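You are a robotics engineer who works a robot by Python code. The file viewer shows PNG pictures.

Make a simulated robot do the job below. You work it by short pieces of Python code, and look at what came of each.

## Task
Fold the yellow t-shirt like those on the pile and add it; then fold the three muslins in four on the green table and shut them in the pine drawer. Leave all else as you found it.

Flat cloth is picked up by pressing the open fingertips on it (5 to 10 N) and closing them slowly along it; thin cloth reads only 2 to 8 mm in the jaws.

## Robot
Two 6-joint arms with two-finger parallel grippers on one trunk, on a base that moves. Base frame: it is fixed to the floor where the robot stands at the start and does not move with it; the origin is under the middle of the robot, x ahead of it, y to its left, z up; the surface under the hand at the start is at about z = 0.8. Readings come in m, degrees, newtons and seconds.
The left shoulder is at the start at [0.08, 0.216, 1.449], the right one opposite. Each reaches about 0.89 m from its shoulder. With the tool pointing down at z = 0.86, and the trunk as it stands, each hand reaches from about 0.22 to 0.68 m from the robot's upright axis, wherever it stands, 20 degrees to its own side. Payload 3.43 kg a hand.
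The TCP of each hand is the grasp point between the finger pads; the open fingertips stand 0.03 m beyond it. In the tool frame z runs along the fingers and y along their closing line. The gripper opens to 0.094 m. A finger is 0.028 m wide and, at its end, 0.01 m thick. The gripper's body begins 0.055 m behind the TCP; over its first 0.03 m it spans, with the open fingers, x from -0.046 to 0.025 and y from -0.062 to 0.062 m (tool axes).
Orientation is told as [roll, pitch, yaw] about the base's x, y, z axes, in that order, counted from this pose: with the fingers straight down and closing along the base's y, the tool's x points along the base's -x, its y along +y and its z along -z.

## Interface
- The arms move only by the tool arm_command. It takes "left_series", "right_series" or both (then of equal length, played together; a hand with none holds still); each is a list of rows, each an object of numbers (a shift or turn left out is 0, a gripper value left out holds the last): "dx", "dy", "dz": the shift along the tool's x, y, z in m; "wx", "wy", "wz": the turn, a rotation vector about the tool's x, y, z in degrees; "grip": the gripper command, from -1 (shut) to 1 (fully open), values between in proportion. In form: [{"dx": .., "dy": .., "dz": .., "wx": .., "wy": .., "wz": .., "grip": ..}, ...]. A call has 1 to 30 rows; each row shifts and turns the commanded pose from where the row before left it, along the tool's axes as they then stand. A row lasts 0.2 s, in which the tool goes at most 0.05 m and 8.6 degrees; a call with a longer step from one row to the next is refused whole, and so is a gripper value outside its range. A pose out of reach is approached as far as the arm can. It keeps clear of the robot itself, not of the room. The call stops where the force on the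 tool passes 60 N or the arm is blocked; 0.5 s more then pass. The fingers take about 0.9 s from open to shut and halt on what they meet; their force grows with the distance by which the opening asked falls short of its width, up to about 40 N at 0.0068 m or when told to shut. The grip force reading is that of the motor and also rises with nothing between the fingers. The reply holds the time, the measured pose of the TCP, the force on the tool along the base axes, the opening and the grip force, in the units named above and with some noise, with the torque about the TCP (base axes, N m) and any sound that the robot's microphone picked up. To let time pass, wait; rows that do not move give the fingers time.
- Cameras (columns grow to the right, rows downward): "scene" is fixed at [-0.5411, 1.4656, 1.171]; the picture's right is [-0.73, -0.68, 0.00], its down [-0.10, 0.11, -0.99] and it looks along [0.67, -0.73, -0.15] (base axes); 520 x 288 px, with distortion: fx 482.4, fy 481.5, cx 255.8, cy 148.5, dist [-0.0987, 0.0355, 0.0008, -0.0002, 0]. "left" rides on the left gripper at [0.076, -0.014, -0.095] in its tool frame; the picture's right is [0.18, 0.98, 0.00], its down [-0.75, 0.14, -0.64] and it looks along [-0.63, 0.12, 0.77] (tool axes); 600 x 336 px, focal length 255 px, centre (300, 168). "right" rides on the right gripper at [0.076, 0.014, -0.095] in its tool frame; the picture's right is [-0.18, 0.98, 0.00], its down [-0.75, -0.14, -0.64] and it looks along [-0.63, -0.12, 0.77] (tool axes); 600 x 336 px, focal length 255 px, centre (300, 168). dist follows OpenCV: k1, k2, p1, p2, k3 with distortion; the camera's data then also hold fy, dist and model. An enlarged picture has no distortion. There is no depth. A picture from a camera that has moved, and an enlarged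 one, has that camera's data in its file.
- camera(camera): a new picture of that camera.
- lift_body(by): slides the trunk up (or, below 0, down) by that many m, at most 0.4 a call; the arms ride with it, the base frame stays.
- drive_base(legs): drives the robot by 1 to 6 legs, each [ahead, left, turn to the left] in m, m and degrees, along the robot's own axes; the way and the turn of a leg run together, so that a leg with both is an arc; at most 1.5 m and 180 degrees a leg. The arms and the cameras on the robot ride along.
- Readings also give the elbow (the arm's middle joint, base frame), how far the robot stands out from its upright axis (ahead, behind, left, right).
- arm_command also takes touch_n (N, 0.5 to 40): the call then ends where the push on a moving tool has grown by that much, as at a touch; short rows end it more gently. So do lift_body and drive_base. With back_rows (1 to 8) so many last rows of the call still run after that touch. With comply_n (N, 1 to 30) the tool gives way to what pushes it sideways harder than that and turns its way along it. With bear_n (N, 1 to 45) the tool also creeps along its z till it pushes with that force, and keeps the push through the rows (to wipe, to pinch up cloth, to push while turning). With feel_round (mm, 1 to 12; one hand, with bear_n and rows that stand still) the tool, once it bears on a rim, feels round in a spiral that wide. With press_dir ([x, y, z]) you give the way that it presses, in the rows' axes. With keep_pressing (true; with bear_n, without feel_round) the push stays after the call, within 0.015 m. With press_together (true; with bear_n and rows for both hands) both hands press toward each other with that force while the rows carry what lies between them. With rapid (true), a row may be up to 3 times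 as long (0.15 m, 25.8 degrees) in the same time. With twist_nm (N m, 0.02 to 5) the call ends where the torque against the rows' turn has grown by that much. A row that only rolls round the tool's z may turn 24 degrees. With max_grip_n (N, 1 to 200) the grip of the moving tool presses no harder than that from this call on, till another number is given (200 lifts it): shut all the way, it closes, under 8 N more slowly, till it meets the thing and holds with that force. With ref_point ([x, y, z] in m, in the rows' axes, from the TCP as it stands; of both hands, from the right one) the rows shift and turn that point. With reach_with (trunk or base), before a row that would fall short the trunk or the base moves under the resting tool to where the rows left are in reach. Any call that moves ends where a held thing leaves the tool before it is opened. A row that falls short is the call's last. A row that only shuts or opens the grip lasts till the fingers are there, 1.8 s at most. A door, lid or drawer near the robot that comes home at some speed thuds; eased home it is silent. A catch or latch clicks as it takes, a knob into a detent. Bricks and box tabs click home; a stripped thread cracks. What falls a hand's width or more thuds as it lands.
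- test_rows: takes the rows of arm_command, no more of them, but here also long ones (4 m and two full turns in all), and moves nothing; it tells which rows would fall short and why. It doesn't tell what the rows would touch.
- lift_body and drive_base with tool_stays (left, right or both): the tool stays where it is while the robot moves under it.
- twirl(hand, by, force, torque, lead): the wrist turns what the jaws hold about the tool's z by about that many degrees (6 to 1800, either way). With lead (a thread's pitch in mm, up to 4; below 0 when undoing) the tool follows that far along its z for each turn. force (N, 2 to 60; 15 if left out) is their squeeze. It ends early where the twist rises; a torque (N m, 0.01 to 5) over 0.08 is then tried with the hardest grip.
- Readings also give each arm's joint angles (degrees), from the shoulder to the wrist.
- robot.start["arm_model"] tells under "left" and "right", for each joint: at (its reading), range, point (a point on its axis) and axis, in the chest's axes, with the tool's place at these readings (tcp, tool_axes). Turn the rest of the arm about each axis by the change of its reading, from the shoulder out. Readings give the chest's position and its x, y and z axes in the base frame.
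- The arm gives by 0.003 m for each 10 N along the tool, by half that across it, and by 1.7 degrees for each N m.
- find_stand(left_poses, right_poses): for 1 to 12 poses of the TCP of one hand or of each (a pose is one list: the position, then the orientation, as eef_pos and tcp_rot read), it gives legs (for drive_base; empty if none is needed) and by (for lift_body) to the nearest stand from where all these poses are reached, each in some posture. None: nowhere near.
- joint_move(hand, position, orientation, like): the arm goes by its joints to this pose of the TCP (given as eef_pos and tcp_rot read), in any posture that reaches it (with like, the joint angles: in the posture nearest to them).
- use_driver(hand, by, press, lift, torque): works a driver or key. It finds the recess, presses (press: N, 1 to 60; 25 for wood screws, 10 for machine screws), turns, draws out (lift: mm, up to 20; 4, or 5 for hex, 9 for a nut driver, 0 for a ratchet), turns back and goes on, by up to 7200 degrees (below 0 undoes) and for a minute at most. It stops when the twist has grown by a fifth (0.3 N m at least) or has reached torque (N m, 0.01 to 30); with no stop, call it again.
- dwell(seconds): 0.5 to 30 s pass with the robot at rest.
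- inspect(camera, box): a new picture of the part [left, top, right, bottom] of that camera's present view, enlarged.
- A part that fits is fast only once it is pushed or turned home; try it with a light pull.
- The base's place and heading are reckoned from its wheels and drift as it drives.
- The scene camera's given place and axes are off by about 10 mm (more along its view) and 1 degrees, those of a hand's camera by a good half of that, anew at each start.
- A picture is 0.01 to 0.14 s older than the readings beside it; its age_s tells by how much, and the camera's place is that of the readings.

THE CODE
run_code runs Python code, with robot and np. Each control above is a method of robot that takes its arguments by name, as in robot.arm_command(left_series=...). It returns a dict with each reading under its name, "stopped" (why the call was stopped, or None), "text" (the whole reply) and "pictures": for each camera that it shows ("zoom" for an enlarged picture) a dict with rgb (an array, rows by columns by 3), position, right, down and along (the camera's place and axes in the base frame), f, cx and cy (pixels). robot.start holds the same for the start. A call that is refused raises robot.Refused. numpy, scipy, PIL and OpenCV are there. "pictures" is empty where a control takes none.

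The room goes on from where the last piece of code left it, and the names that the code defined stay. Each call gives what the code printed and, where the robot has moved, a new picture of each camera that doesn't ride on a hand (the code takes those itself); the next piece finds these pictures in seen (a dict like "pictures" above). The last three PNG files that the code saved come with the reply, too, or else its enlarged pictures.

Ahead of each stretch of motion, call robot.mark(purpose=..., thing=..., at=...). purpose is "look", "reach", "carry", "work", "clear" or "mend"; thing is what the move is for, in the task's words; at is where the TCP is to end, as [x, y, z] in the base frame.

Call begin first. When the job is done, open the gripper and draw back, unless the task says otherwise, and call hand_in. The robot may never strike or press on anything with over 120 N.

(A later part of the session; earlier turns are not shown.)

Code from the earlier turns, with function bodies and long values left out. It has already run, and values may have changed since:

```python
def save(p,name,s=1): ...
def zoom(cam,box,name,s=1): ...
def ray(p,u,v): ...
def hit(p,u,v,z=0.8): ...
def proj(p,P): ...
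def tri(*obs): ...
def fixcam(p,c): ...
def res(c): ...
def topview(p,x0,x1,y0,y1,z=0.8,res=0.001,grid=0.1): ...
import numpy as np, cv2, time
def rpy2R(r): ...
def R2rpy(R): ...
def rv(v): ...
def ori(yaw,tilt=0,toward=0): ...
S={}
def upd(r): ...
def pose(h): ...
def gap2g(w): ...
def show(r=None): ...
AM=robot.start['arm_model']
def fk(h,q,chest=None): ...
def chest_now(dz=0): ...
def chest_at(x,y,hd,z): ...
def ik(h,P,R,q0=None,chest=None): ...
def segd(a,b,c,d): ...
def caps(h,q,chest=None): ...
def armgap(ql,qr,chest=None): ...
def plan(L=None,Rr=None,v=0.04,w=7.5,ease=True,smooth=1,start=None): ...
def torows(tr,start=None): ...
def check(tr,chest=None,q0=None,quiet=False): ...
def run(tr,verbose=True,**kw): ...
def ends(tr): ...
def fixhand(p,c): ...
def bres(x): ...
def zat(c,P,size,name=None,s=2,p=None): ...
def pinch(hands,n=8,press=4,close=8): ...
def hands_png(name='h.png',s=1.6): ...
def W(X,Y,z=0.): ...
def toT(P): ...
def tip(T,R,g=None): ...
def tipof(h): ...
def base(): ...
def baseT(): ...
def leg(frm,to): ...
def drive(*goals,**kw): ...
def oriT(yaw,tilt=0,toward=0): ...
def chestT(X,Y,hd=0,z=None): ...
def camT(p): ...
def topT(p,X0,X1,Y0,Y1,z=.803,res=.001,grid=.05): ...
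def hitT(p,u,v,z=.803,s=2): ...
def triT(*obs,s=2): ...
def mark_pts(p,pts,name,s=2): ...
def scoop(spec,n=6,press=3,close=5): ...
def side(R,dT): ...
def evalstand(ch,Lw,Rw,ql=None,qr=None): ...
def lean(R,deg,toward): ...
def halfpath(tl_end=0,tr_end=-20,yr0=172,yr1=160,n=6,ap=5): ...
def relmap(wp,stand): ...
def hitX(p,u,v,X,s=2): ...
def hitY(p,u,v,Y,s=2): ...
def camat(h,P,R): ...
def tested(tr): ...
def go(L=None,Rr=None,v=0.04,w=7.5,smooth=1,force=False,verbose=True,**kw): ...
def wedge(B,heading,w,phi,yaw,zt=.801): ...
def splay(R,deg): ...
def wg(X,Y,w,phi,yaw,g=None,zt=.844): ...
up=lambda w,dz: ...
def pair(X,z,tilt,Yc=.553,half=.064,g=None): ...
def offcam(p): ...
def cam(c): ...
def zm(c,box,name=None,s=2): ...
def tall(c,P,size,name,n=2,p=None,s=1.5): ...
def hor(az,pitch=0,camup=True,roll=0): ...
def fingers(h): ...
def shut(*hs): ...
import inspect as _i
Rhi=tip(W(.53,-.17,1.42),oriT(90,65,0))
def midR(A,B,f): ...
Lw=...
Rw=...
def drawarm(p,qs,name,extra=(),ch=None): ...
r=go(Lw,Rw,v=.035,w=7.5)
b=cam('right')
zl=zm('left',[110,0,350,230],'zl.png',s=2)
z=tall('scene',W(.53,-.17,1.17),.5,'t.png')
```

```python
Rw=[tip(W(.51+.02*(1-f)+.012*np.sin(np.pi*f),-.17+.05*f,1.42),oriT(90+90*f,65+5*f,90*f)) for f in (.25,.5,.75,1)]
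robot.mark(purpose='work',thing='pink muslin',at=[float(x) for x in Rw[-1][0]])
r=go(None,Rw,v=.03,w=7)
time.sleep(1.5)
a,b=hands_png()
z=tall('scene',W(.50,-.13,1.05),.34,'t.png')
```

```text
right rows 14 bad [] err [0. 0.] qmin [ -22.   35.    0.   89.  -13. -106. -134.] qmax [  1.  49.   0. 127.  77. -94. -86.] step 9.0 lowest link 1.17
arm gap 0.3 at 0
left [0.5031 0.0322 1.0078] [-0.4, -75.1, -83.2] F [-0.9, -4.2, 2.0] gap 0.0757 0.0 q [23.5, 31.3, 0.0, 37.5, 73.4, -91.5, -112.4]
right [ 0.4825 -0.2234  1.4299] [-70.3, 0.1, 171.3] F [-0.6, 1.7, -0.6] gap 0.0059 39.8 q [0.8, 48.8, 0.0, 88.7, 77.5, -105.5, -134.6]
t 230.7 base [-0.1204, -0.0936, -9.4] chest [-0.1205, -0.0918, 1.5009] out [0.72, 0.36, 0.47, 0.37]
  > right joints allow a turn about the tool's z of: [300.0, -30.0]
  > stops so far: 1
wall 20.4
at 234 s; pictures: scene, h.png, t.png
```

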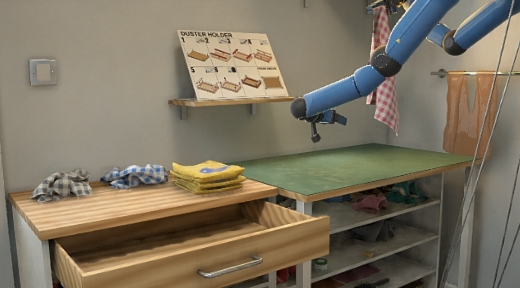

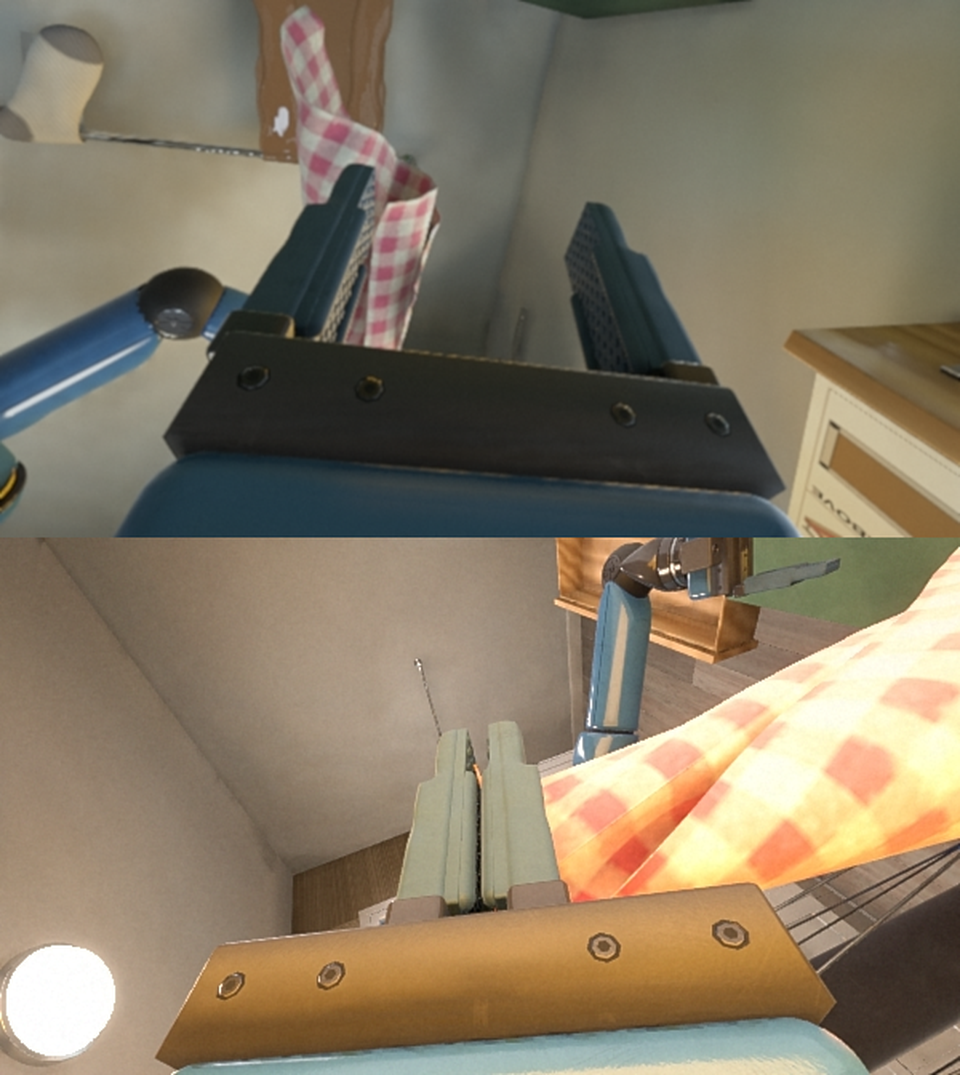

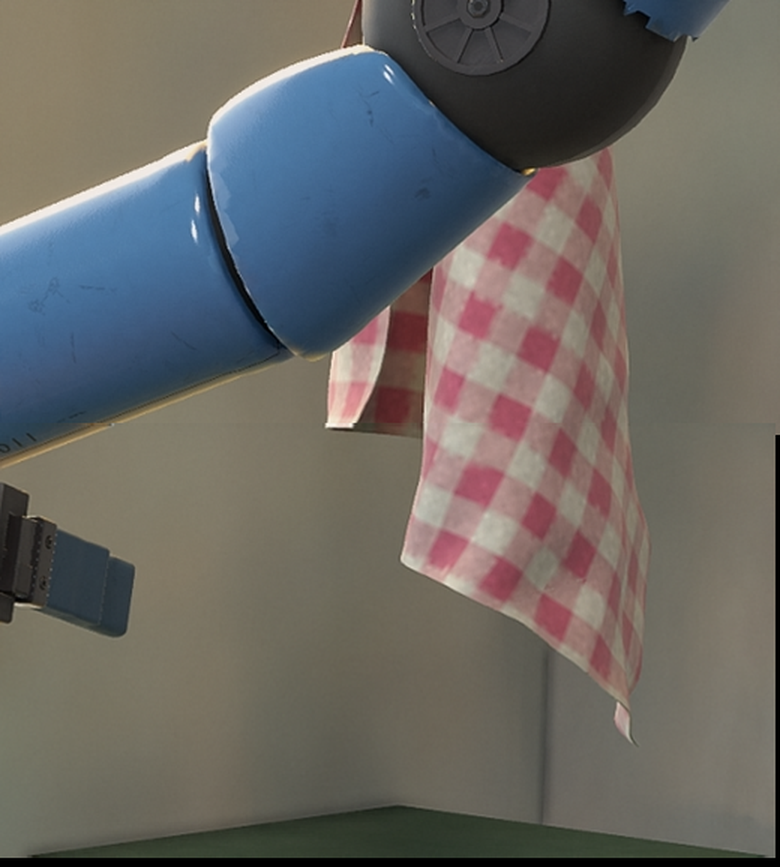

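```python
zl=zm('left',[200,80,310,190],'zl.png',s=2)
z=zat('scene',W(.51,-.10,1.06),.16,'z.png')
zl2=zm('left',[140,0,380,230],'zl2.png',s=2)
```

```text
at 235 s; pictures: zl.png, z.png, zl2.png
```

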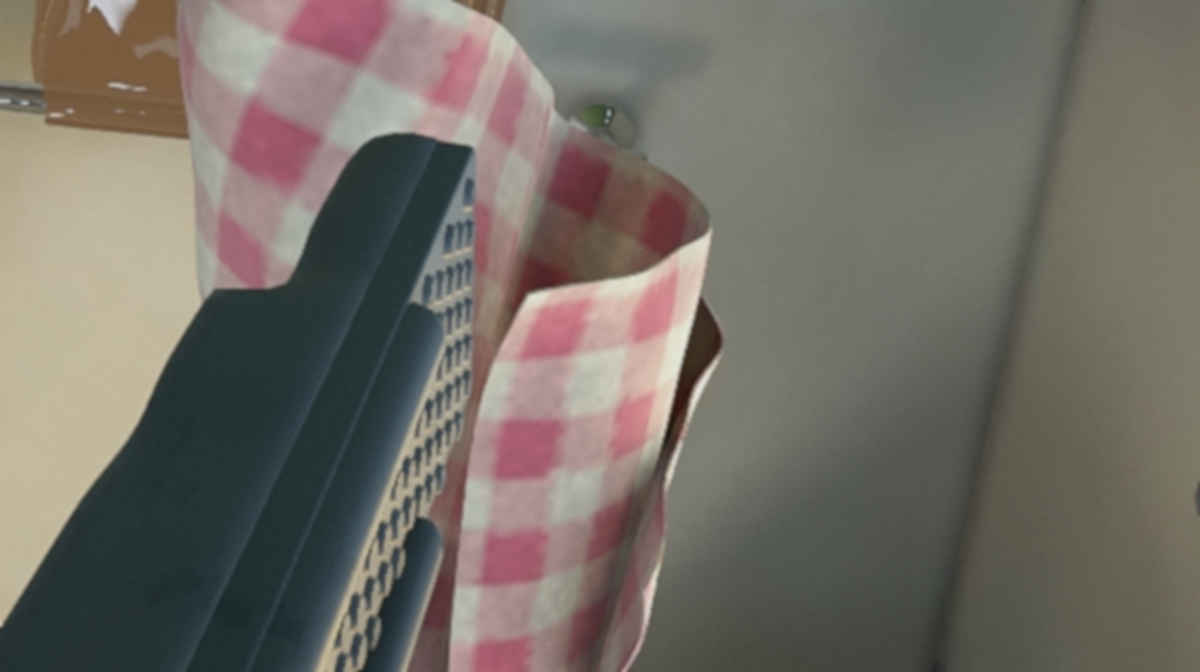

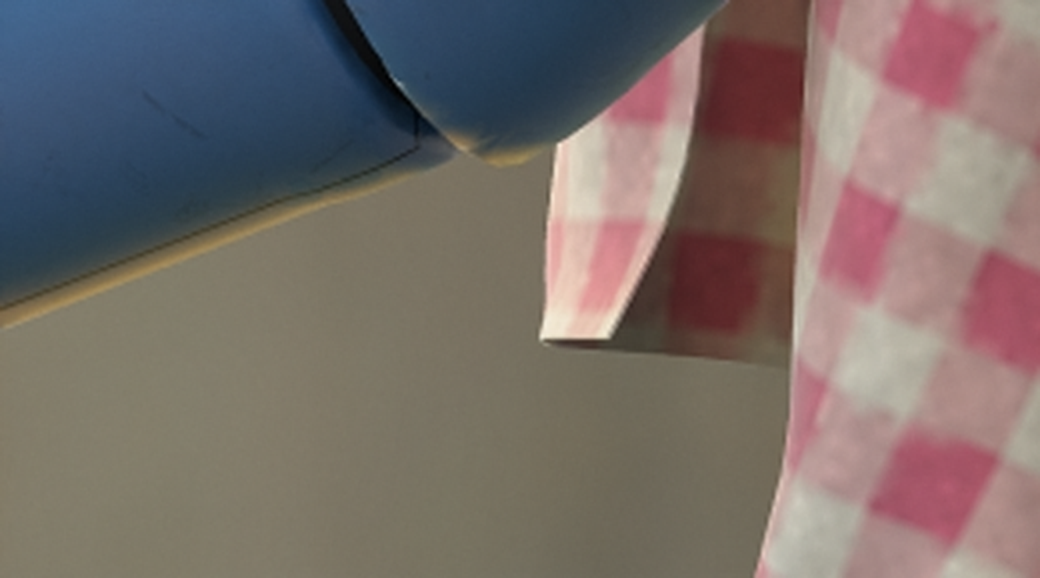

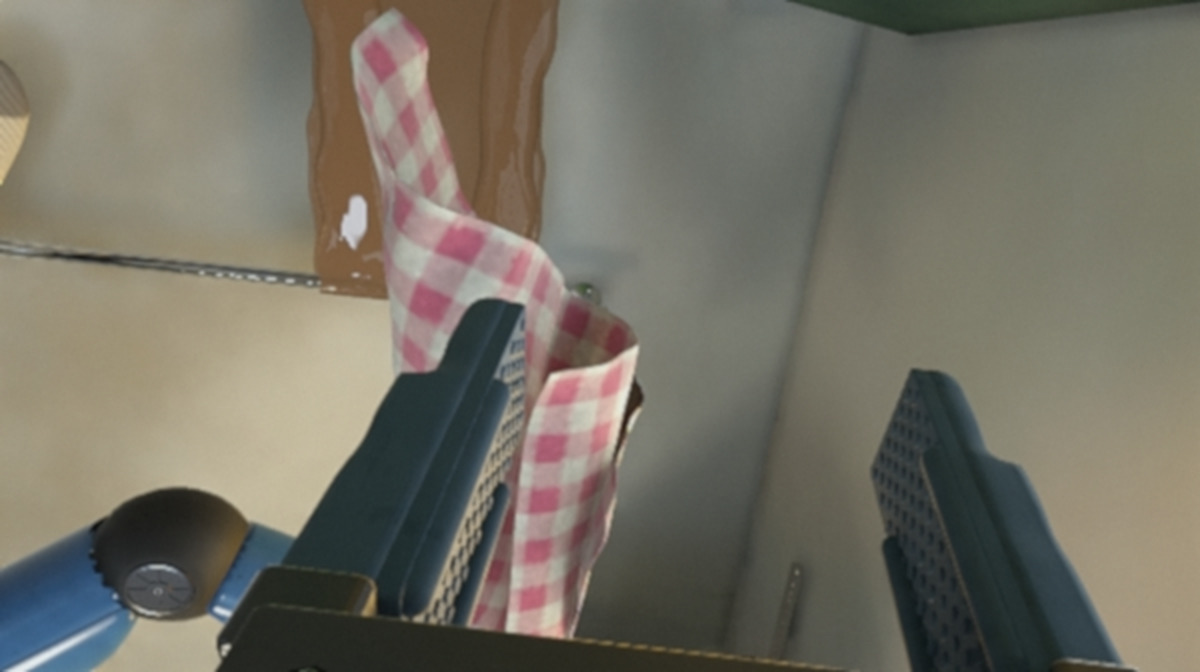

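```python
print('B',triT((zl,527,295),(z,610,338)))
for uv in [(600,283),(650,270),(690,245),(708,230)]:
    print(uv,triT((zl,)+uv,(z,543,340)))
print('edge up',triT((zl,490,370),(z,662,232)),triT((zl,475,430),(z,692,130)))
for uv in [(708,215),(660,170),(600,138),(555,110),(500,25),(722,345)]:
    print(uv,[hitT(zl,uv[0],uv[1],zz).round(3) for zz in (1.055,1.045,1.03)])
print(hitX(z,790,366,.49).round(3),hitX(z,790,366,.52).round(3),hitX(z,640,350,.52).round(3))
print(toT(zl['position']), toT(tipof('left')))
print('flute',triT((zl2,385,185),(tall('scene',W(.50,-.13,1.05),.34,'t.png'),402*2/1.5,560*2/1.5)))
```

```text
B (array([ 0.4918, -0.0985,  1.0549]), array([0.0001, 0.0001]))
(600, 283) (array([ 0.5077, -0.1024,  1.0531]), array([0.0009, 0.0009]))
(650, 270) (array([ 0.5207, -0.1167,  1.0527]), array([0., 0.]))
(690, 245) (array([ 0.533 , -0.1317,  1.0509]), array([0.0007, 0.0007]))
(708, 230) (array([ 0.5392, -0.1396,  1.0497]), array([0.0015, 0.0015]))
edge up (array([ 0.4855, -0.1017,  1.0721]), array([0.0009, 0.0009])) (array([ 0.4838, -0.1059,  1.0877]), array([0.001, 0.001]))
(708, 215) [array([ 0.548, -0.18 ,  1.055]), array([ 0.538, -0.141,  1.045]), array([ 0.523, -0.081,  1.03 ])]
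(660, 170) [array([ 0.544, -0.226,  1.055]), array([ 0.534, -0.182,  1.045]), array([ 0.52 , -0.116,  1.03 ])]
(600, 138) [array([ 0.532, -0.26 ,  1.055]), array([ 0.524, -0.212,  1.045]), array([ 0.511, -0.141,  1.03 ])]
(555, 110) [array([ 0.523, -0.294,  1.055]), array([ 0.515, -0.243,  1.045]), array([ 0.504, -0.167,  1.03 ])]
(500, 25) [array([ 0.522, -0.453,  1.055]), array([ 0.514, -0.386,  1.045]), array([ 0.503, -0.286,  1.03 ])]
(722, 345) [array([ 0.528, -0.076,  1.055]), array([ 0.52 , -0.047,  1.045]), array([ 0.508, -0.003,  1.03 ])]
[ 0.49  -0.139  1.049] [ 0.52  -0.175  1.046] [ 0.52  -0.139  1.05 ]
[0.4472 0.2165 0.9548] [0.5    0.0799 1.0001]
flute (array([ 0.4317, -0.0627,  0.996 ]), array([0.012, 0.012]))
at 235 s; pictures: t.png
```

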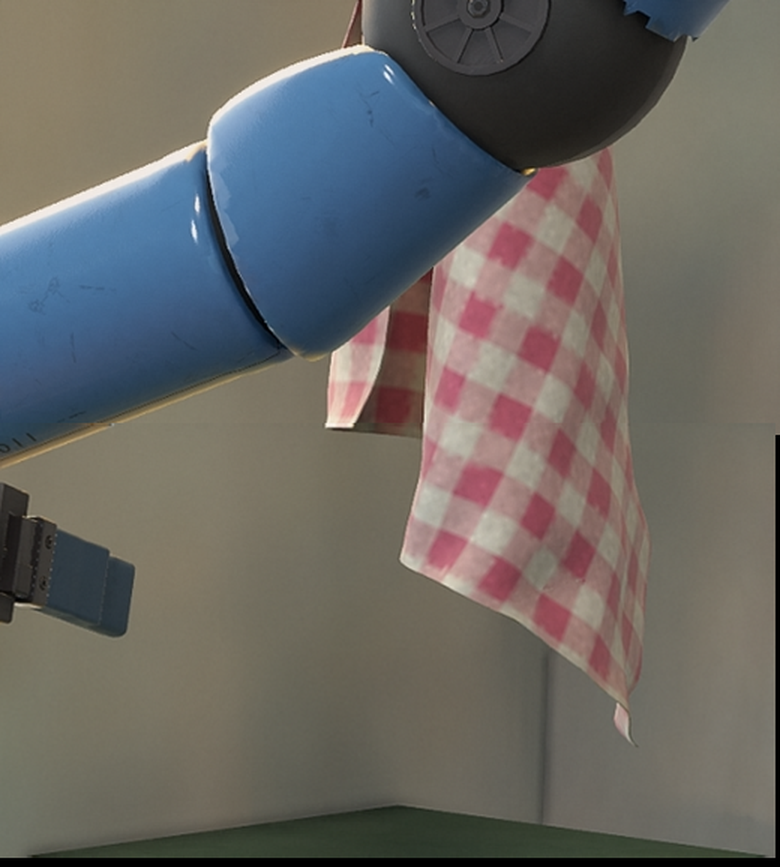

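```python
B=np.array([.4918,-.0985,1.0549]); hd=-62; d=np.array([np.cos(np.radians(hd)),np.sin(np.radians(hd)),0]); n=np.array([-d[1],d[0],0])
Rg=hor(hd,8,False); T=B+d*.022+n*.006+[0,0,.011]
Lw=[tip(W(*(T-d*.10+[0,0,.0])),Rg,gap2g(.042)),tip(W(*(T-d*.05+[0,0,.005])),Rg,gap2g(.04)),tip(W(*T),Rg,gap2g(.04))]
robot.mark(purpose='reach',thing='pink muslin, second corner',at=[float(x) for x in Lw[-1][0]])
r=go(Lw,None,v=.022,w=6)
a=cam('left'); save(a,'a.png',2)
z=zat('scene',W(.50,-.10,1.06),.2,'z.png')
```

```text
left rows 12 bad [] err [0. 0.] qmin [  -1.    5.    0.   49.   76.  -90. -106.] qmax [ 22.  25.   0.  83.  83. -60. -88.] step 9.0 lowest link 1.002
arm gap 0.296 at 11
left [ 0.4734 -0.1626  1.0698] [-0.9, -81.8, -70.2] F [-1.1, -3.1, -0.5] gap 0.0413 0.0 q [-1.3, 11.1, 0.0, 76.0, 82.2, -60.2, -88.6]
right [ 0.4821 -0.2236  1.4298] [-70.2, 0.1, 171.3] F [-1.1, 2.2, -1.2] gap 0.0059 39.5 q [0.9, 48.8, 0.0, 88.8, 77.5, -105.5, -134.6]
t 237.9 base [-0.1204, -0.0936, -9.4] chest [-0.1206, -0.0917, 1.5009] out [0.72, 0.36, 0.36, 0.37]
  > left joints allow a turn about the tool's z of: [80.0, -260.0]
  > stops so far: 1
wall 10.0
at 238 s; pictures: scene, a.png, z.png
```

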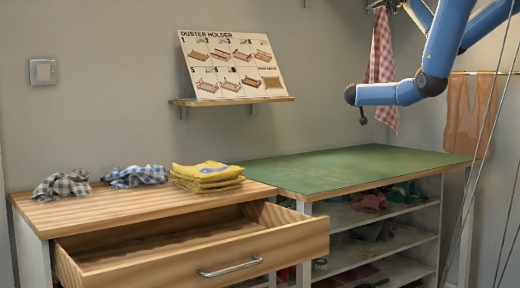

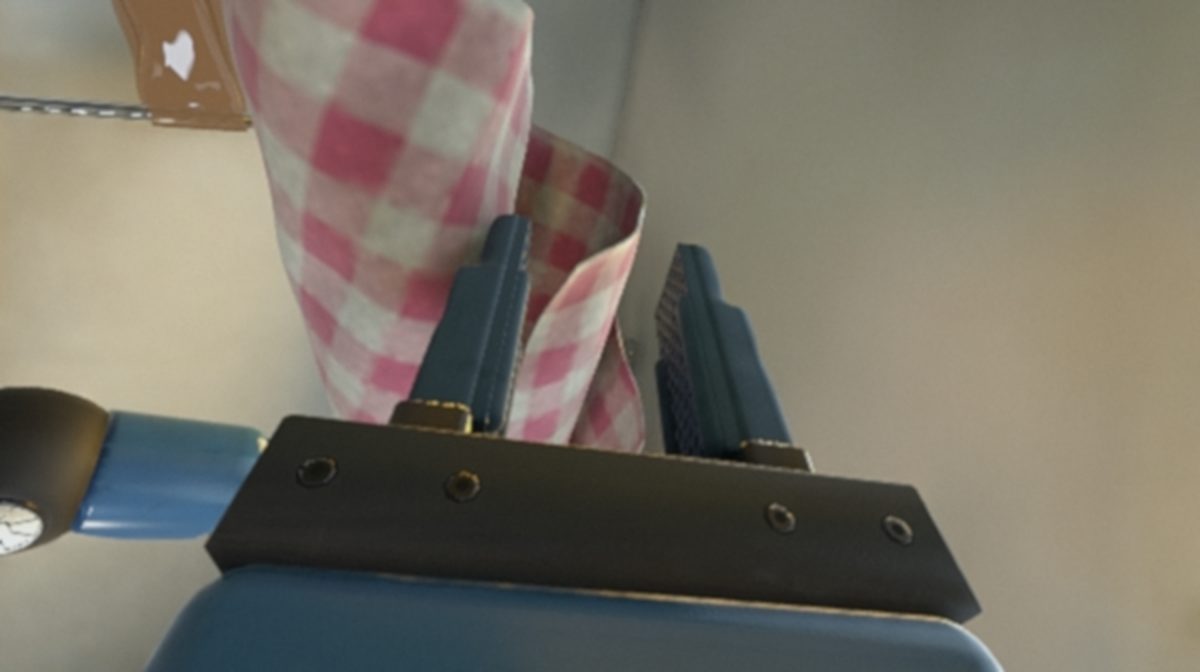

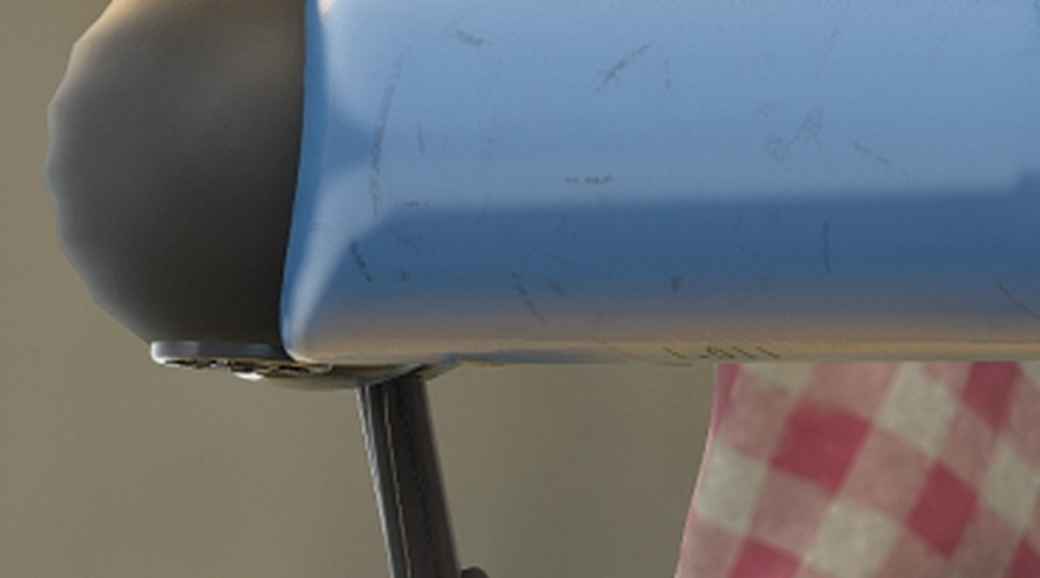

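```python
robot.mark(purpose='reach',thing='pink muslin, second corner',at=[float(x) for x in pose('left')[0]])
r=shut('left')
zl=zm('left',[230,80,400,240],'zl.png',s=2)
print(robot.start['arm_model']['right']['range'])
```

```text
left [ 0.4729 -0.1626  1.0697] [-1.1, -81.8, -70.0] F [-1.1, -3.4, 0.0] gap 0.002 35.0 q [-1.3, 11.0, 0.0, 76.2, 82.2, -60.2, -88.5]
right [ 0.4823 -0.2238  1.4297] [-70.2, 0.1, 171.3] F [-1.1, 2.1, -1.2] gap 0.0059 40.1 q [0.9, 48.8, 0.0, 88.8, 77.5, -105.5, -134.6]
t 239.5 base [-0.1203, -0.0936, -9.4] chest [-0.1203, -0.0918, 1.5009] out [0.72, 0.36, 0.36, 0.37]
  > left joints allow a turn about the tool's z of: [80.0, -260.0]
  > stops so far: 1
[[-107.0, 107.0], [-66.0, 124.0], [0.0, 0.0], [2.0, 147.0], [-164.0, 164.0], [-115.0, 115.0], [-172.0, 172.0]]
at 240 s; pictures: scene, zl.png
```

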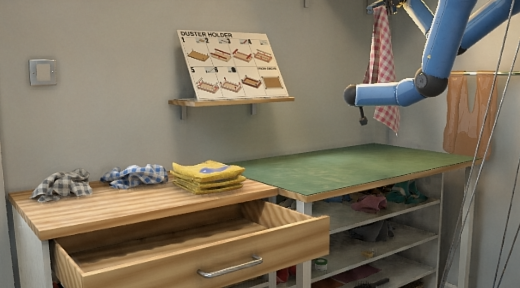

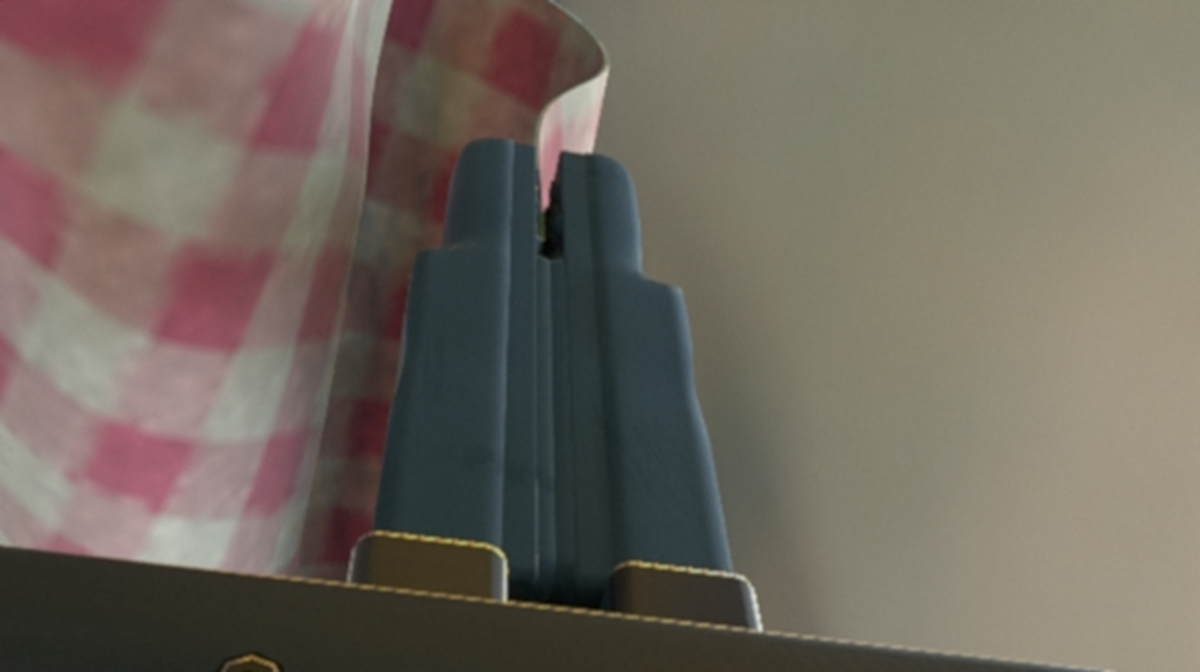

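```python
def Rc(X,Y,z,hd,tl,g=None):
    R=oriT(90+hd,tl,hd); return (W(X,Y,z)-.011*R[:,0],R,g)
def Lc(X,Y,z,tl,g=None,yaw=-90):
    R=oriT(yaw,tl,0); return (W(X,Y,z)-.011*R[:,0]-.012*R[:,2],R,g)
def fold1path(Xf,Yc,s=.385):
    pts=[(Xf-.02,1.23,40,65),(Xf-.08,1.15,32,60),(Xf-.28,.95,10,45),(Xf-.15,.96,0,45),(Xf-.06,.90,-8,45),(Xf,.83,-12,45)]
    return [Lc(X,Yc+s/2,z_,a_) for X,z_,a_,b_ in pts],[Rc(X,Yc-s/2,z_,45,b_) for X,z_,a_,b_ in pts]
def fold2path(X0,Yc,n=6,ap=5,yr0=172,yr1=160,tr_end=-20):
    Lw=[];Rw=[]
    for a_ in np.linspace(0,180,n+1):
        c_,s_=np.cos(np.radians(a_)),np.sin(np.radians(a_)); f=a_/180
        Y=Yc+.18*c_; zz=.805+.01*f+.14*s_
        Lw.append(tip(W(X0+.016,Y,zz),lean(oriT(0,6-6*f+10*s_,-90),ap+5*s_,0)))
        Rw.append(tip(W(X0+.18,Y,zz),oriT(yr0+(yr1-yr0)*f,6+(tr_end-6)*f-5*s_,-90)))
    return Lw,Rw
Yc=-.11; Xf=.60
L1,R1=fold1path(Xf,Yc); L2,R2=fold2path(Xf-.195,Yc)
t0=time.time()
for zc in (1.40,1.33):
  for bx in (-.105,-.04):
    for by,hd in ((-.11,0),(-.2,12),(-.28,20)):
        ch=chestT(bx,by,hd,zc)
        print(zc,bx,by,hd,'F1',evalstand(ch,L1,R1,qr=[0,30,0,90,60,-80,-110]),'\n      F2',evalstand(ch,L2,R2))
print(time.time()-t0)
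```

```text
1.4 -0.105 -0.11 0 F1 (np.float64(36.0), array([0.301, 0.302, 0.293, 0.293, 0.294, 0.296]), array([12., 34.]), array([-114.,  -89.]), np.float64(-169.0)) 
      F2 (np.float64(78.2), array([0.007, 0.035, 0.064, 0.071, 0.056, 0.034, 0.001]), array([26.,  3.]), array([-104.,  -73.]), np.float64(-171.0))
1.4 -0.105 -0.2 12 F1 (np.float64(57.9), array([0.301, 0.302, 0.293, 0.293, 0.293, 0.291]), array([13., 56.]), array([-110.,  -88.]), np.float64(-154.0)) 
      F2 (np.float64(82.3), array([0.011, 0.038, 0.072, 0.089, 0.077, 0.057, 0.037]), array([37.,  3.]), array([-103.,  -76.]), np.float64(-170.0))
1.4 -0.105 -0.28 20 F1 (np.float64(78.9), array([0.301, 0.302, 0.285, 0.293, 0.287, 0.281]), array([13., 63.]), array([-108.,  -86.]), np.float64(-144.0)) 
      F2 (np.float64(95.7), array([0.013, 0.034, 0.068, 0.098, 0.091, 0.073, 0.052]), array([43.,  3.]), array([-103.,  -75.]), np.float64(-164.0))
1.4 -0.04 -0.11 0 F1 (np.float64(9.0), array([0.3  , 0.301, 0.284, 0.293, 0.294, 0.294]), array([12., 61.]), array([-114.,  -93.]), np.float64(-161.0)) 
      F2 (np.float64(49.1), array([0.023, 0.054, 0.08 , 0.085, 0.07 , 0.051, 0.033]), array([54.,  3.]), array([-106.,  -82.]), np.float64(-171.0))
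1.4 -0.04 -0.2 12 F1 (np.float64(28.2), array([0.301, 0.302, 0.293, 0.293, 0.294, 0.291]), array([12., 74.]), array([-114.,  -92.]), np.float64(-150.0)) 
      F2 (np.float64(55.2), array([0.031, 0.06 , 0.093, 0.101, 0.091, 0.074, 0.058]), array([61.,  3.]), array([-107.,  -84.]), np.float64(-171.0))
1.4 -0.04 -0.28 20 F1 (np.float64(46.7), array([0.301, 0.302, 0.275, 0.286, 0.294, 0.284]), array([12., 79.]), array([-112.,  -90.]), np.float64(-140.0)) 
      F2 (np.float64(69.5), array([0.029, 0.054, 0.088, 0.112, 0.105, 0.09 , 0.074]), array([66.,  3.]), array([-108.,  -83.]), np.float64(-165.0))
1.33 -0.105 -0.11 0 F1 (np.float64(20.3), array([0.3  , 0.299, 0.294, 0.294, 0.294, 0.295]), array([13., 59.]), array([-114.,  -96.]), np.float64(-154.0)) 
      F2 (np.float64(56.5), array([0.011, 0.043, 0.063, 0.066, 0.048, 0.026, 0.006]), array([51.,  3.]), array([-114.,  -83.]), np.float64(-171.0))
1.33 -0.105 -0.2 12 F1 (np.float64(40.5), array([0.301, 0.302, 0.293, 0.293, 0.294, 0.291]), array([12., 73.]), array([-114.,  -96.]), np.float64(-144.0)) 
      F2 (np.float64(60.3), array([0.021, 0.049, 0.078, 0.085, 0.069, 0.049, 0.033]), array([56.,  3.]), array([-114.,  -85.]), np.float64(-167.0))
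1.33 -0.105 -0.28 20 F1 (np.float64(59.7), array([0.301, 0.302, 0.279, 0.287, 0.29 , 0.282]), array([12., 79.]), array([-114.,  -95.]), np.float64(-135.0)) 
      F2 (np.float64(72.7), array([0.018, 0.044, 0.077, 0.097, 0.085, 0.066, 0.049]), array([60.,  3.]), array([-113.,  -85.]), np.float64(-162.0))
1.33 -0.04 -0.11 0 F1 (np.float64(24.0), array([0.297, 0.297, 0.288, 0.295, 0.293, 0.294]), array([35., 77.]), array([-114., -101.]), np.float64(-150.0)) 
      F2 (np.float64(44.4), array([0.023, 0.053, 0.086, 0.085, 0.057, 0.038, 0.027]), array([68.,  3.]), array([-114.,  -91.]), np.float64(-171.0))
1.33 -0.04 -0.2 12 F1 (np.float64(21.4), array([0.3  , 0.299, 0.292, 0.293, 0.294, 0.292]), array([13., 88.]), array([-114., -101.]), np.float64(-141.0)) 
      F2 (np.float64(56.4), array([0.035, 0.066, 0.1  , 0.104, 0.077, 0.058, 0.05 ]), array([74.,  3.]), array([-114.,  -94.]), np.float64(-168.0))
1.33 -0.04 -0.28 20 F1 (np.float64(30.2), array([0.301, 0.301, 0.271, 0.277, 0.294, 0.287]), array([13., 93.]), array([-114., -101.]), np.float64(-132.0)) 
      F2 (np.float64(60.2), array([0.037, 0.063, 0.098, 0.117, 0.095, 0.075, 0.067]), array([79.,  3.]), array([-114.,  -93.]), np.float64(-162.0))
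3.274351119995117
at 240 s; pictures: none, as the robot has not moved
```

```python
def fmt(e): return f"e{e[0]:.1f} gap{e[1].min():.3f} elb{e[2]} wr{e[3]} roll{e[4]}"
def fold1path(Xf,Yc,s=.385):
    pts=[(Xf+.02,1.22,45,65),(Xf-.07,1.13,38,60),(Xf-.27,.95,12,40),(Xf-.15,.96,3,42),(Xf-.06,.90,-5,45),(Xf,.83,-10,45)]
    return [Lc(X,Yc+s/2,z_,a_) for X,z_,a_,b_ in pts],[Rc(X,Yc-s/2,z_,45,b_) for X,z_,a_,b_ in pts]
L1,R1=fold1path(Xf,Yc); L2,R2=fold2path(Xf-.195,Yc,yr0=165,yr1=160)
for zc in (1.50,1.45,1.40):
  for bx in (.02,.06,.10):
    for by,hd in ((-.11,0),(-.2,10),(-.11,10)):
        ch=chestT(bx,by,hd,zc)
        print(zc,bx,by,hd,'F1',fmt(evalstand(ch,L1,R1,ql=[0,20,0,100,0,-90,-90],qr=[0,30,0,90,60,-80,-110])),'| F2',fmt(evalstand(ch,L2,R2)))
```

```text
1.5 0.02 -0.11 0 F1 e11.3 gap0.272 elb[12. 49.] wr[-101.  -83.] roll-171.0 | F2 e63.5 gap0.007 elb[35.  3.] wr[-89. -73.] roll-171.0
1.5 0.02 -0.2 10 F1 e27.3 gap0.288 elb[13. 57.] wr[-100.  -78.] roll-167.0 | F2 e76.7 gap0.032 elb[50.  3.] wr[-91. -73.] roll-171.0
1.5 0.02 -0.11 10 F1 e27.3 gap0.229 elb[13. 58.] wr[-100.  -86.] roll-171.0 | F2 e51.7 gap-0.006 elb[13.  3.] wr[-88. -77.] roll-171.0
1.5 0.06 -0.11 0 F1 e4.8 gap0.260 elb[30. 59.] wr[-101.  -85.] roll-171.0 | F2 e52.5 gap0.038 elb[47.  3.] wr[-88. -77.] roll-171.0
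1.5 0.06 -0.2 10 F1 e11.1 gap0.288 elb[12. 66.] wr[-101.  -79.] roll-165.0 | F2 e62.2 gap0.039 elb[60.  3.] wr[-91. -76.] roll-171.0
1.5 0.06 -0.11 10 F1 e17.0 gap0.220 elb[12. 66.] wr[-101.  -88.] roll-171.0 | F2 e29.5 gap-0.021 elb[29. 12.] wr[-88. -97.] roll-171.0
1.5 0.1 -0.11 0 F1 e13.5 gap0.259 elb[50. 67.] wr[-100.  -87.] roll-171.0 | F2 e33.9 gap-0.016 elb[54. 13.] wr[-87. -96.] roll-171.0
1.5 0.1 -0.2 10 F1 e0.0 gap0.288 elb[30. 73.] wr[-101.  -80.] roll-165.0 | F2 e72.6 gap0.045 elb[67.  3.] wr[-90. -80.] roll-171.0
1.5 0.1 -0.11 10 F1 e27.4 gap0.219 elb[30. 73.] wr[-101.  -91.] roll-171.0 | F2 e17.1 gap-0.028 elb[43. 12.] wr[-88. -98.] roll-171.0
1.45 0.02 -0.11 0 F1 e0.0 gap0.269 elb[31. 63.] wr[-110.  -88.] roll-167.0 | F2 e48.7 gap0.034 elb[55.  3.] wr[-98. -81.] roll-171.0
1.45 0.02 -0.2 10 F1 e10.9 gap0.288 elb[13. 73.] wr[-109.  -85.] roll-156.0 | F2 e56.7 gap0.036 elb[65.  3.] wr[-100.  -81.] roll-171.0
1.45 0.02 -0.11 10 F1 e10.9 gap0.213 elb[13. 70.] wr[-109.  -91.] roll-171.0 | F2 e24.2 gap-0.034 elb[40. 13.] wr[ -97. -103.] roll-170.0
1.45 0.06 -0.11 0 F1 e1.2 gap0.242 elb[52. 72.] wr[-110.  -90.] roll-171.0 | F2 e28.3 gap-0.029 elb[62. 12.] wr[ -97. -103.] roll-168.0
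1.45 0.06 -0.2 10 F1 e0.0 gap0.288 elb[31. 80.] wr[-110.  -86.] roll-155.0 | F2 e70.2 gap0.044 elb[73.  3.] wr[-100.  -85.] roll-171.0
1.45 0.06 -0.11 10 F1 e14.6 gap0.200 elb[31. 78.] wr[-110.  -94.] roll-171.0 | F2 e11.4 gap-0.041 elb[52. 12.] wr[ -97. -105.] roll-170.0
1.45 0.1 -0.11 0 F1 e11.2 gap0.238 elb[65. 79.] wr[-110.  -93.] roll-171.0 | F2 e15.5 gap-0.034 elb[68. 13.] wr[ -96. -105.] roll-168.0
1.45 0.1 -0.2 10 F1 e0.0 gap0.288 elb[52. 86.] wr[-110.  -87.] roll-155.0 | F2 e29.7 gap-0.004 elb[79. 12.] wr[ -99. -103.] roll-157.0
1.45 0.1 -0.11 10 F1 e26.3 gap0.196 elb[52. 84.] wr[-110.  -96.] roll-171.0 | F2 e0.0 gap-0.046 elb[60. 12.] wr[ -97. -107.] roll-170.0
1.4 0.02 -0.11 0 F1 e6.0 gap0.268 elb[51. 76.] wr[-114.  -93.] roll-158.0 | F2 e26.3 gap-0.035 elb[67. 12.] wr[-107. -108.] roll-165.0
1.4 0.02 -0.2 10 F1 e4.6 gap0.288 elb[26. 85.] wr[-114.  -91.] roll-148.0 | F2 e65.5 gap0.042 elb[76.  3.] wr[-109.  -89.] roll-171.0
1.4 0.02 -0.11 10 F1 e4.6 gap0.199 elb[26. 83.] wr[-114.  -97.] roll-171.0 | F2 e9.3 gap-0.045 elb[56. 13.] wr[-106. -111.] roll-167.0
1.4 0.06 -0.11 0 F1 e6.2 gap0.235 elb[65. 84.] wr[-114.  -96.] roll-168.0 | F2 e13.1 gap-0.037 elb[74. 12.] wr[-107. -111.] roll-165.0
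1.4 0.06 -0.2 10 F1 e6.0 gap0.288 elb[51. 91.] wr[-114.  -94.] roll-148.0 | F2 e25.5 gap-0.007 elb[83. 12.] wr[-109. -109.] roll-155.0
1.4 0.06 -0.11 10 F1 e11.2 gap0.181 elb[51. 90.] wr[-114.  -99.] roll-171.0 | F2 e0.0 gap-0.047 elb[65. 27.] wr[-107. -113.] roll-167.0
1.4 0.1 -0.11 0 F1 e24.3 gap0.217 elb[76. 91.] wr[-114.  -98.] roll-171.0 | F2 e1.2 gap-0.039 elb[79. 12.] wr[-106. -113.] roll-164.0
1.4 0.1 -0.2 10 F1 e12.8 gap0.287 elb[65. 97.] wr[-114.  -96.] roll-148.0 | F2 e14.5 gap-0.005 elb[89. 12.] wr[-108. -111.] roll-154.0
1.4 0.1 -0.11 10 F1 e24.7 gap0.172 elb[65. 95.] wr[-114. -102.] roll-171.0 | F2 e1.1 gap-0.049 elb[71. 46.] wr[-107. -114.] roll-167.0
at 240 s; pictures: none, as the robot has not moved
```

```python
def evs(ch,Lw,Rw,ql,qr,detail=False):
    e=[];g=[];Q=[]
    for l,r_ in zip(Lw,Rw):
        ql,a,b=ik('left',l[0],l[1],ql,ch); qr,c,d=ik('right',r_[0],r_[1],qr,ch); e.append((max(a,b),max(c,d))); g.append(armgap(ql,qr,ch)); Q.append(np.r_[ql,qr])
    Q=np.array(Q); e=np.array(e); g=np.array(g)
    if detail: print(np.c_[e.round(1),g.round(3),Q[:,[0,1,3,4,5,6,7,8,10,11,12,13]].round()])
    return f"e{e.max(0).round(1)} gap{g.min():.3f}@{g.argmin()} elb{Q[:,[3,10]].min(0).round()} wr{Q[:,[5,12]].min(0).round()} roll{np.abs(Q[:,[6,13]]).max(0).round()}"
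np.set_printoptions(linewidth=200,suppress=True)
QL0=[0,20,0,70,0,-90,0]; QR0=[20,40,0,50,0,-80,-150]
print(evs(chestT(.06,-.2,10,1.45),L2,R2,QL0,QR0,True))
Ls,Rs=halfpath()
for st in [(.1,-.05,12),(.1,0,12),(.12,-.1,20)]: print(st,evs(chestT(*st,1.45),Ls,Rs,QL0,QR0))
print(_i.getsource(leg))
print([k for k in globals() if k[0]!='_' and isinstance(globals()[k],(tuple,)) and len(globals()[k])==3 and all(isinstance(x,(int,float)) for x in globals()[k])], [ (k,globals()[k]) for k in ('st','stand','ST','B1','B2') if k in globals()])
```

```text
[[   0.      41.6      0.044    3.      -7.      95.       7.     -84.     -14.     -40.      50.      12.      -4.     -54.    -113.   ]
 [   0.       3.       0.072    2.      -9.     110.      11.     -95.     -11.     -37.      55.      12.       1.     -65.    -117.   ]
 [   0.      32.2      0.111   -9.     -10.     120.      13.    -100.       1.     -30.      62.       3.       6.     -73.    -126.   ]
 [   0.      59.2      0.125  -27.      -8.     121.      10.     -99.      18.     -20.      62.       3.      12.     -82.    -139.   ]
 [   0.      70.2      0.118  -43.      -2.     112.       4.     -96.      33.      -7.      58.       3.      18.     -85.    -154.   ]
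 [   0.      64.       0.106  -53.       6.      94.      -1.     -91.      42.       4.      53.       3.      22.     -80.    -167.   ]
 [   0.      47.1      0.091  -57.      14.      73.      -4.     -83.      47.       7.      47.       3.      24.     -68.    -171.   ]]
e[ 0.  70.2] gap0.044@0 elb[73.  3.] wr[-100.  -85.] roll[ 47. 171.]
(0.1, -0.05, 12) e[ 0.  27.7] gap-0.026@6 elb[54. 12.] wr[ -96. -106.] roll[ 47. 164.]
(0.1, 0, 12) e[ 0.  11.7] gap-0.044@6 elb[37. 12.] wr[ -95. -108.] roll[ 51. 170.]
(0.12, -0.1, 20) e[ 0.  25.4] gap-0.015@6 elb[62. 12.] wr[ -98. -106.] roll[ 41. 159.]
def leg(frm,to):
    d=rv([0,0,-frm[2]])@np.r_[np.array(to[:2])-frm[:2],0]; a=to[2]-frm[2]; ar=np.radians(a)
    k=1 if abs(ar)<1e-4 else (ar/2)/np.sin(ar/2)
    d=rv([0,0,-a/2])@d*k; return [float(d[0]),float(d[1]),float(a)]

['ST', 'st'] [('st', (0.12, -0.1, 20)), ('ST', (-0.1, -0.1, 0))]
at 240 s; pictures: none, as the robot has not moved
```

```python
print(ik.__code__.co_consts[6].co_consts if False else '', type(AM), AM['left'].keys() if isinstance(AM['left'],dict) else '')
def ikb(h,P,R,q0,ch):
    q0=np.array(q0,float); q0[3]=max(q0[3],45)
    q,a,b=ik(h,P,R,q0,ch); return q,a,b
def evs(ch,Lw,Rw,ql,qr,detail=False,raw=False):
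    e=[];g=[];Q=[]
    for l,r_ in zip(Lw,Rw):
        ql,a,b=ikb('left',l[0],l[1],ql,ch); qr,c,d=ikb('right',r_[0],r_[1],qr,ch); e.append((max(a,b),max(c,d))); g.append(armgap(ql,qr,ch)); Q.append(np.r_[ql,qr])
    Q=np.array(Q); e=np.array(e); g=np.array(g)
    if detail: print(np.c_[e.round(1),g.round(3),Q[:,[0,1,3,4,5,6,7,8,10,11,12,13]].round()])
    if raw: return e,g,Q
    return f"e{e.max(0).round(1)} gap{g.min():.3f}@{g.argmin()} elb{Q[:,[3,10]].min(0).round()} wr{Q[:,[5,12]].min(0).round()} roll{np.abs(Q[:,[6,13]]).max(0).round()}"
L2,R2=fold2path(.405,0,n=4,yr0=170,yr1=165,tr_end=-10)
res=[];t0=time.time()
for zc in (1.38,1.44):
  for hd in (20,35,50):
    for bx in (.04,.10,.16):
      for by in (-.3,-.2,-.1):
        e,g,Q=evs(chestT(bx,by,hd,zc),L2,R2,QL0,[-10,40,0,60,0,-80,-120],raw=True)
        res.append((e.max()/5-min(g.min(),.06)*100,zc,hd,bx,by,e.max(0).round(1),g.round(3),Q[:,[3,10]].min(0).round(),Q[:,[5,12]].min(0).round()))
res.sort(key=lambda x:x[0])
for x in res[:12]: print(x[1:])
print(time.time()-t0)
```

```text
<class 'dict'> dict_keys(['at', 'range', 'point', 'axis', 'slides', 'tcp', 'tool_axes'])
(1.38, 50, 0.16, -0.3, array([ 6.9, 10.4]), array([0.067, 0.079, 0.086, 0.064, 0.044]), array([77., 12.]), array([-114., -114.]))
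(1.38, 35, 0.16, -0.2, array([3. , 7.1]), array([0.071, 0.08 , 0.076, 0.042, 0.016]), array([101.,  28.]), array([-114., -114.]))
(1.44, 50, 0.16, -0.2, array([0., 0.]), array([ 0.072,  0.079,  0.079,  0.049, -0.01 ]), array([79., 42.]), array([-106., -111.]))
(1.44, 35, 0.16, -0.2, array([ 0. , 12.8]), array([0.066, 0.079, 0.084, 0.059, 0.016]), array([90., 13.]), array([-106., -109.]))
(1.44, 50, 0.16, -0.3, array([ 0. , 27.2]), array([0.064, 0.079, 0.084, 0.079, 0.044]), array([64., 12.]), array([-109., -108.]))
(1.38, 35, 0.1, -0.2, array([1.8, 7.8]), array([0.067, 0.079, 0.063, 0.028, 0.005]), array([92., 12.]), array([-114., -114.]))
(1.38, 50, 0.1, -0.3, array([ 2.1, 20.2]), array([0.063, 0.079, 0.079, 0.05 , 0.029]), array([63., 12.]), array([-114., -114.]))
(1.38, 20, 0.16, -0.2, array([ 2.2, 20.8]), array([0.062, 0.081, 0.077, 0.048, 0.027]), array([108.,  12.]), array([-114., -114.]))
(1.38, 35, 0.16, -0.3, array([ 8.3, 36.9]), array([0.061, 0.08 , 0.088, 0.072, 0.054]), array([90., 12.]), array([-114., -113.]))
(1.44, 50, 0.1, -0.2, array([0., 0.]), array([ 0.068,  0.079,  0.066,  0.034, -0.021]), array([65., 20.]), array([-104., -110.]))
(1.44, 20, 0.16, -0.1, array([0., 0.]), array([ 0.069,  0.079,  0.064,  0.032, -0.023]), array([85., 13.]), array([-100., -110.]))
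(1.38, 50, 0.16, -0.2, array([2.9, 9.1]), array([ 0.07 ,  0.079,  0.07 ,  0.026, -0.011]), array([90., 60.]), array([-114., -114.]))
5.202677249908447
at 240 s; pictures: none, as the robot has not moved
```

```python
def inline(X0,Y,zz,tn,tf,toward=90,ap=4,yf=-170,yn=0,gl=None,gr=None,wd=.164):
    """right hand near, left hand far"""
    return tip(W(X0+.016+wd,Y,zz),oriT(yf,tf,toward),gl),tip(W(X0+.016,Y,zz),lean(oriT(yn,tn,toward),ap,0),gr)
QLm=[-10,40,0,60,0,-80,-120]; QRm=[0,20,0,70,0,-90,0]
for zc in (1.48,1.42):
 for bx,hd in ((.12,0),(.12,-12),(.12,-25),(.06,-25)):
    out=[]
    for Y in (-.35,-.3,-.25,-.2,-.15,-.1,-.05,0,.05):
        l,r_=inline(.405,Y,.805,6,6)
        e,g,Q=evs(chestT(bx,0,hd,zc),[l],[r_],QLm,QRm,raw=True); out.append(f"{Y}:{e.max():.0f}/{g[0]*1000:.0f}/{Q[0,3]:.0f}")
    print(zc,bx,hd,' '.join(out))
```

```text
1.48 0.12 0 -0.35:88/39/12 -0.3:65/40/13 -0.25:45/45/13 -0.2:26/49/12 -0.15:11/49/12 -0.1:0/40/28 -0.05:0/25/47 0:0/10/57 0.05:0/-5/64
1.48 0.12 -12 -0.35:65/45/12 -0.3:44/49/13 -0.25:24/55/13 -0.2:7/56/13 -0.15:0/45/36 -0.1:0/33/52 -0.05:0/21/63 0:0/7/70 0.05:0/-9/76
1.48 0.12 -25 -0.35:40/53/13 -0.3:21/59/12 -0.25:3/62/13 -0.2:0/51/43 -0.15:0/41/58 -0.1:0/30/68 -0.05:0/18/75 0:0/2/81 0.05:0/-14/85
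1.48 0.06 -25 -0.35:56/44/13 -0.3:36/50/13 -0.25:18/52/13 -0.2:3/53/13 -0.15:0/36/41 -0.1:0/24/55 -0.05:0/10/63 0:0/-5/70 0.05:0/-21/75
1.42 0.12 0 -0.35:64/40/13 -0.3:42/46/13 -0.25:24/50/12 -0.2:7/49/12 -0.15:0/37/37 -0.1:0/25/54 -0.05:0/12/65 0:0/-2/72 0.05:0/-17/78
1.42 0.12 -12 -0.35:42/50/13 -0.3:23/56/12 -0.25:5/57/12 -0.2:0/45/42 -0.15:0/35/58 -0.1:0/25/69 -0.05:0/13/77 0:0/-2/84 0.05:0/-18/89
1.42 0.12 -25 -0.35:20/59/12 -0.3:2/62/13 -0.25:0/52/47 -0.2:0/44/62 -0.15:0/35/73 -0.1:0/26/81 -0.05:0/12/88 0:0/-5/94 0.05:0/-24/98
1.42 0.06 -25 -0.35:34/51/12 -0.3:16/53/13 -0.25:0/51/18 -0.2:0/37/48 -0.15:0/26/61 -0.1:0/14/71 -0.05:0/0/78 0:0/-15/83 0.05:0/-35/88
at 240 s; pictures: none, as the robot has not moved
```

```python
for zc,bx,hd in ((1.42,.12,-12),(1.42,.12,-25),(1.40,.12,-20),(1.42,.10,-35)):
  print(zc,bx,hd)
  for tf,tn,ap,yf in ((-20,0,10,-170),(-35,0,15,-170),(-35,0,15,-150),(-45,0,20,-170),(-35,-10,20,-170)):
    out=[]
    for Y in (-.05,0,.05,.1,.15):
        l,r_=inline(.405,Y,.815,tn,tf,ap=ap,yf=yf)
        e,g,Q=evs(chestT(bx,0,hd,zc),[l],[r_],QLm,QRm,raw=True); out.append(f"{Y}:{e.max():.0f}/{g[0]*1000:.0f}/{Q[0,5]:.0f},{Q[0,6]:.0f}")
    print('   ',tf,tn,ap,yf,' '.join(out))
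def gapwho(ql,qr,ch):
    out=[]
    for i,a_ in enumerate(caps('left',ql,ch)):
        for j,b_ in enumerate(caps('right',qr,ch)):
            s_=np.linspace(0,1,15); A=a_[0]+s_[:,None]*(a_[1]-a_[0]); B_=b_[0]+s_[:,None]*(b_[1]-b_[0])
            out.append((round(np.linalg.norm(A[:,None]-B_[None],axis=2).min()-a_[2]-b_[2],3),i,j))
    return sorted(out)[:4]
l,r_=inline(.405,.1,.815,0,-35,ap=15); ch=chestT(.12,0,-20,1.42); e,g,Q=evs(ch,[l],[r_],QLm,QRm,raw=True); print(gapwho(Q[0,:7],Q[0,7:],ch))
```

```text
1.42 0.12 -12
    -20 0 10 -170 -0.05:0/61/-84,-145 0:0/41/-86,-152 0.05:0/17/-89,-159 0.1:0/-11/-92,-167 0.15:3/-43/-95,-171
    -35 0 15 -170 -0.05:0/97/-78,-157 0:0/71/-82,-163 0.05:0/41/-87,-170 0.1:5/5/-92,-171 0.15:12/-32/-96,-171
    -35 0 15 -150 -0.05:0/89/-78,-137 0:0/71/-82,-143 0.05:0/41/-87,-150 0.1:0/8/-92,-157 0.15:0/-27/-96,-164
    -45 0 20 -170 -0.05:0/110/-76,-166 0:0/86/-82,-171 0.05:6/48/-87,-171 0.1:12/9/-93,-171 0.15:18/-29/-97,-171
    -35 -10 20 -170 -0.05:0/64/-78,-157 0:0/35/-82,-163 0.05:0/2/-87,-170 0.1:5/-35/-92,-171 0.15:12/-70/-96,-171
1.42 0.12 -25
    -20 0 10 -170 -0.05:0/56/-85,-147 0:0/31/-88,-155 0.05:0/1/-91,-163 0.1:1/-33/-94,-171 0.15:10/-71/-97,-171
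    -35 0 15 -170 -0.05:0/87/-80,-159 0:0/55/-85,-167 0.05:3/16/-91,-171 0.1:11/-25/-96,-171 0.15:20/-65/-100,-171
    -35 0 15 -150 -0.05:0/87/-80,-139 0:0/55/-85,-147 0.05:0/17/-91,-155 0.1:0/-21/-96,-162 0.15:0/-60/-101,-170
    -45 0 20 -170 -0.05:0/100/-79,-169 0:4/62/-86,-171 0.05:10/18/-92,-171 0.1:18/-24/-97,-171 0.15:26/-64/-102,-171
    -35 -10 20 -170 -0.05:0/52/-80,-159 0:0/16/-85,-167 0.05:3/-24/-91,-171 0.1:11/-65/-96,-171 0.15:20/-80/-100,-171
1.4 0.12 -20
    -20 0 10 -170 -0.05:0/59/-88,-145 0:0/36/-91,-152 0.05:0/10/-93,-160 0.1:0/-22/-97,-169 0.15:6/-57/-100,-171
    -35 0 15 -170 -0.05:0/90/-82,-156 0:0/63/-87,-163 0.05:0/29/-92,-171 0.1:7/-11/-97,-171 0.15:15/-50/-102,-171
    -35 0 15 -150 -0.05:0/89/-82,-136 0:0/63/-87,-143 0.05:0/29/-92,-150 0.1:0/-7/-97,-158 0.15:0/-45/-102,-165
    -45 0 20 -170 -0.05:0/100/-80,-165 0:0/74/-87,-171 0.05:6/32/-93,-171 0.1:13/-10/-99,-171 0.15:20/-52/-104,-171
    -35 -10 20 -170 -0.05:0/57/-82,-156 0:0/24/-87,-163 0.05:0/-12/-92,-171 0.1:7/-54/-97,-171 0.15:15/-94/-102,-171
1.42 0.1 -35
    -20 0 10 -170 -0.05:0/42/-87,-151 0:0/15/-89,-160 0.05:0/-19/-93,-169 0.1:7/-57/-96,-171 0.15:16/-86/-98,-171
    -35 0 15 -170 -0.05:0/68/-83,-164 0:0/32/-89,-171 0.05:8/-10/-94,-171 0.1:17/-51/-99,-171 0.15:25/-87/-103,-171
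    -35 0 15 -150 -0.05:0/68/-83,-144 0:0/32/-89,-152 0.05:0/-7/-94,-160 0.1:0/-47/-99,-167 0.15:3/-84/-104,-171
    -45 0 20 -170 -0.05:1/78/-83,-171 0:8/35/-89,-171 0.05:15/-9/-95,-171 0.1:23/-51/-101,-171 0.15:31/-82/-105,-171
    -35 -10 20 -170 -0.05:0/31/-83,-164 0:0/-8/-89,-171 0.05:8/-50/-94,-171 0.1:17/-82/-99,-171 0.15:25/-93/-103,-171
[(np.float64(-0.012), 1, 1), (np.float64(-0.004), 1, 2), (np.float64(0.012), 0, 1), (np.float64(0.02), 0, 2)]
at 240 s; pictures: none, as the robot has not moved
```

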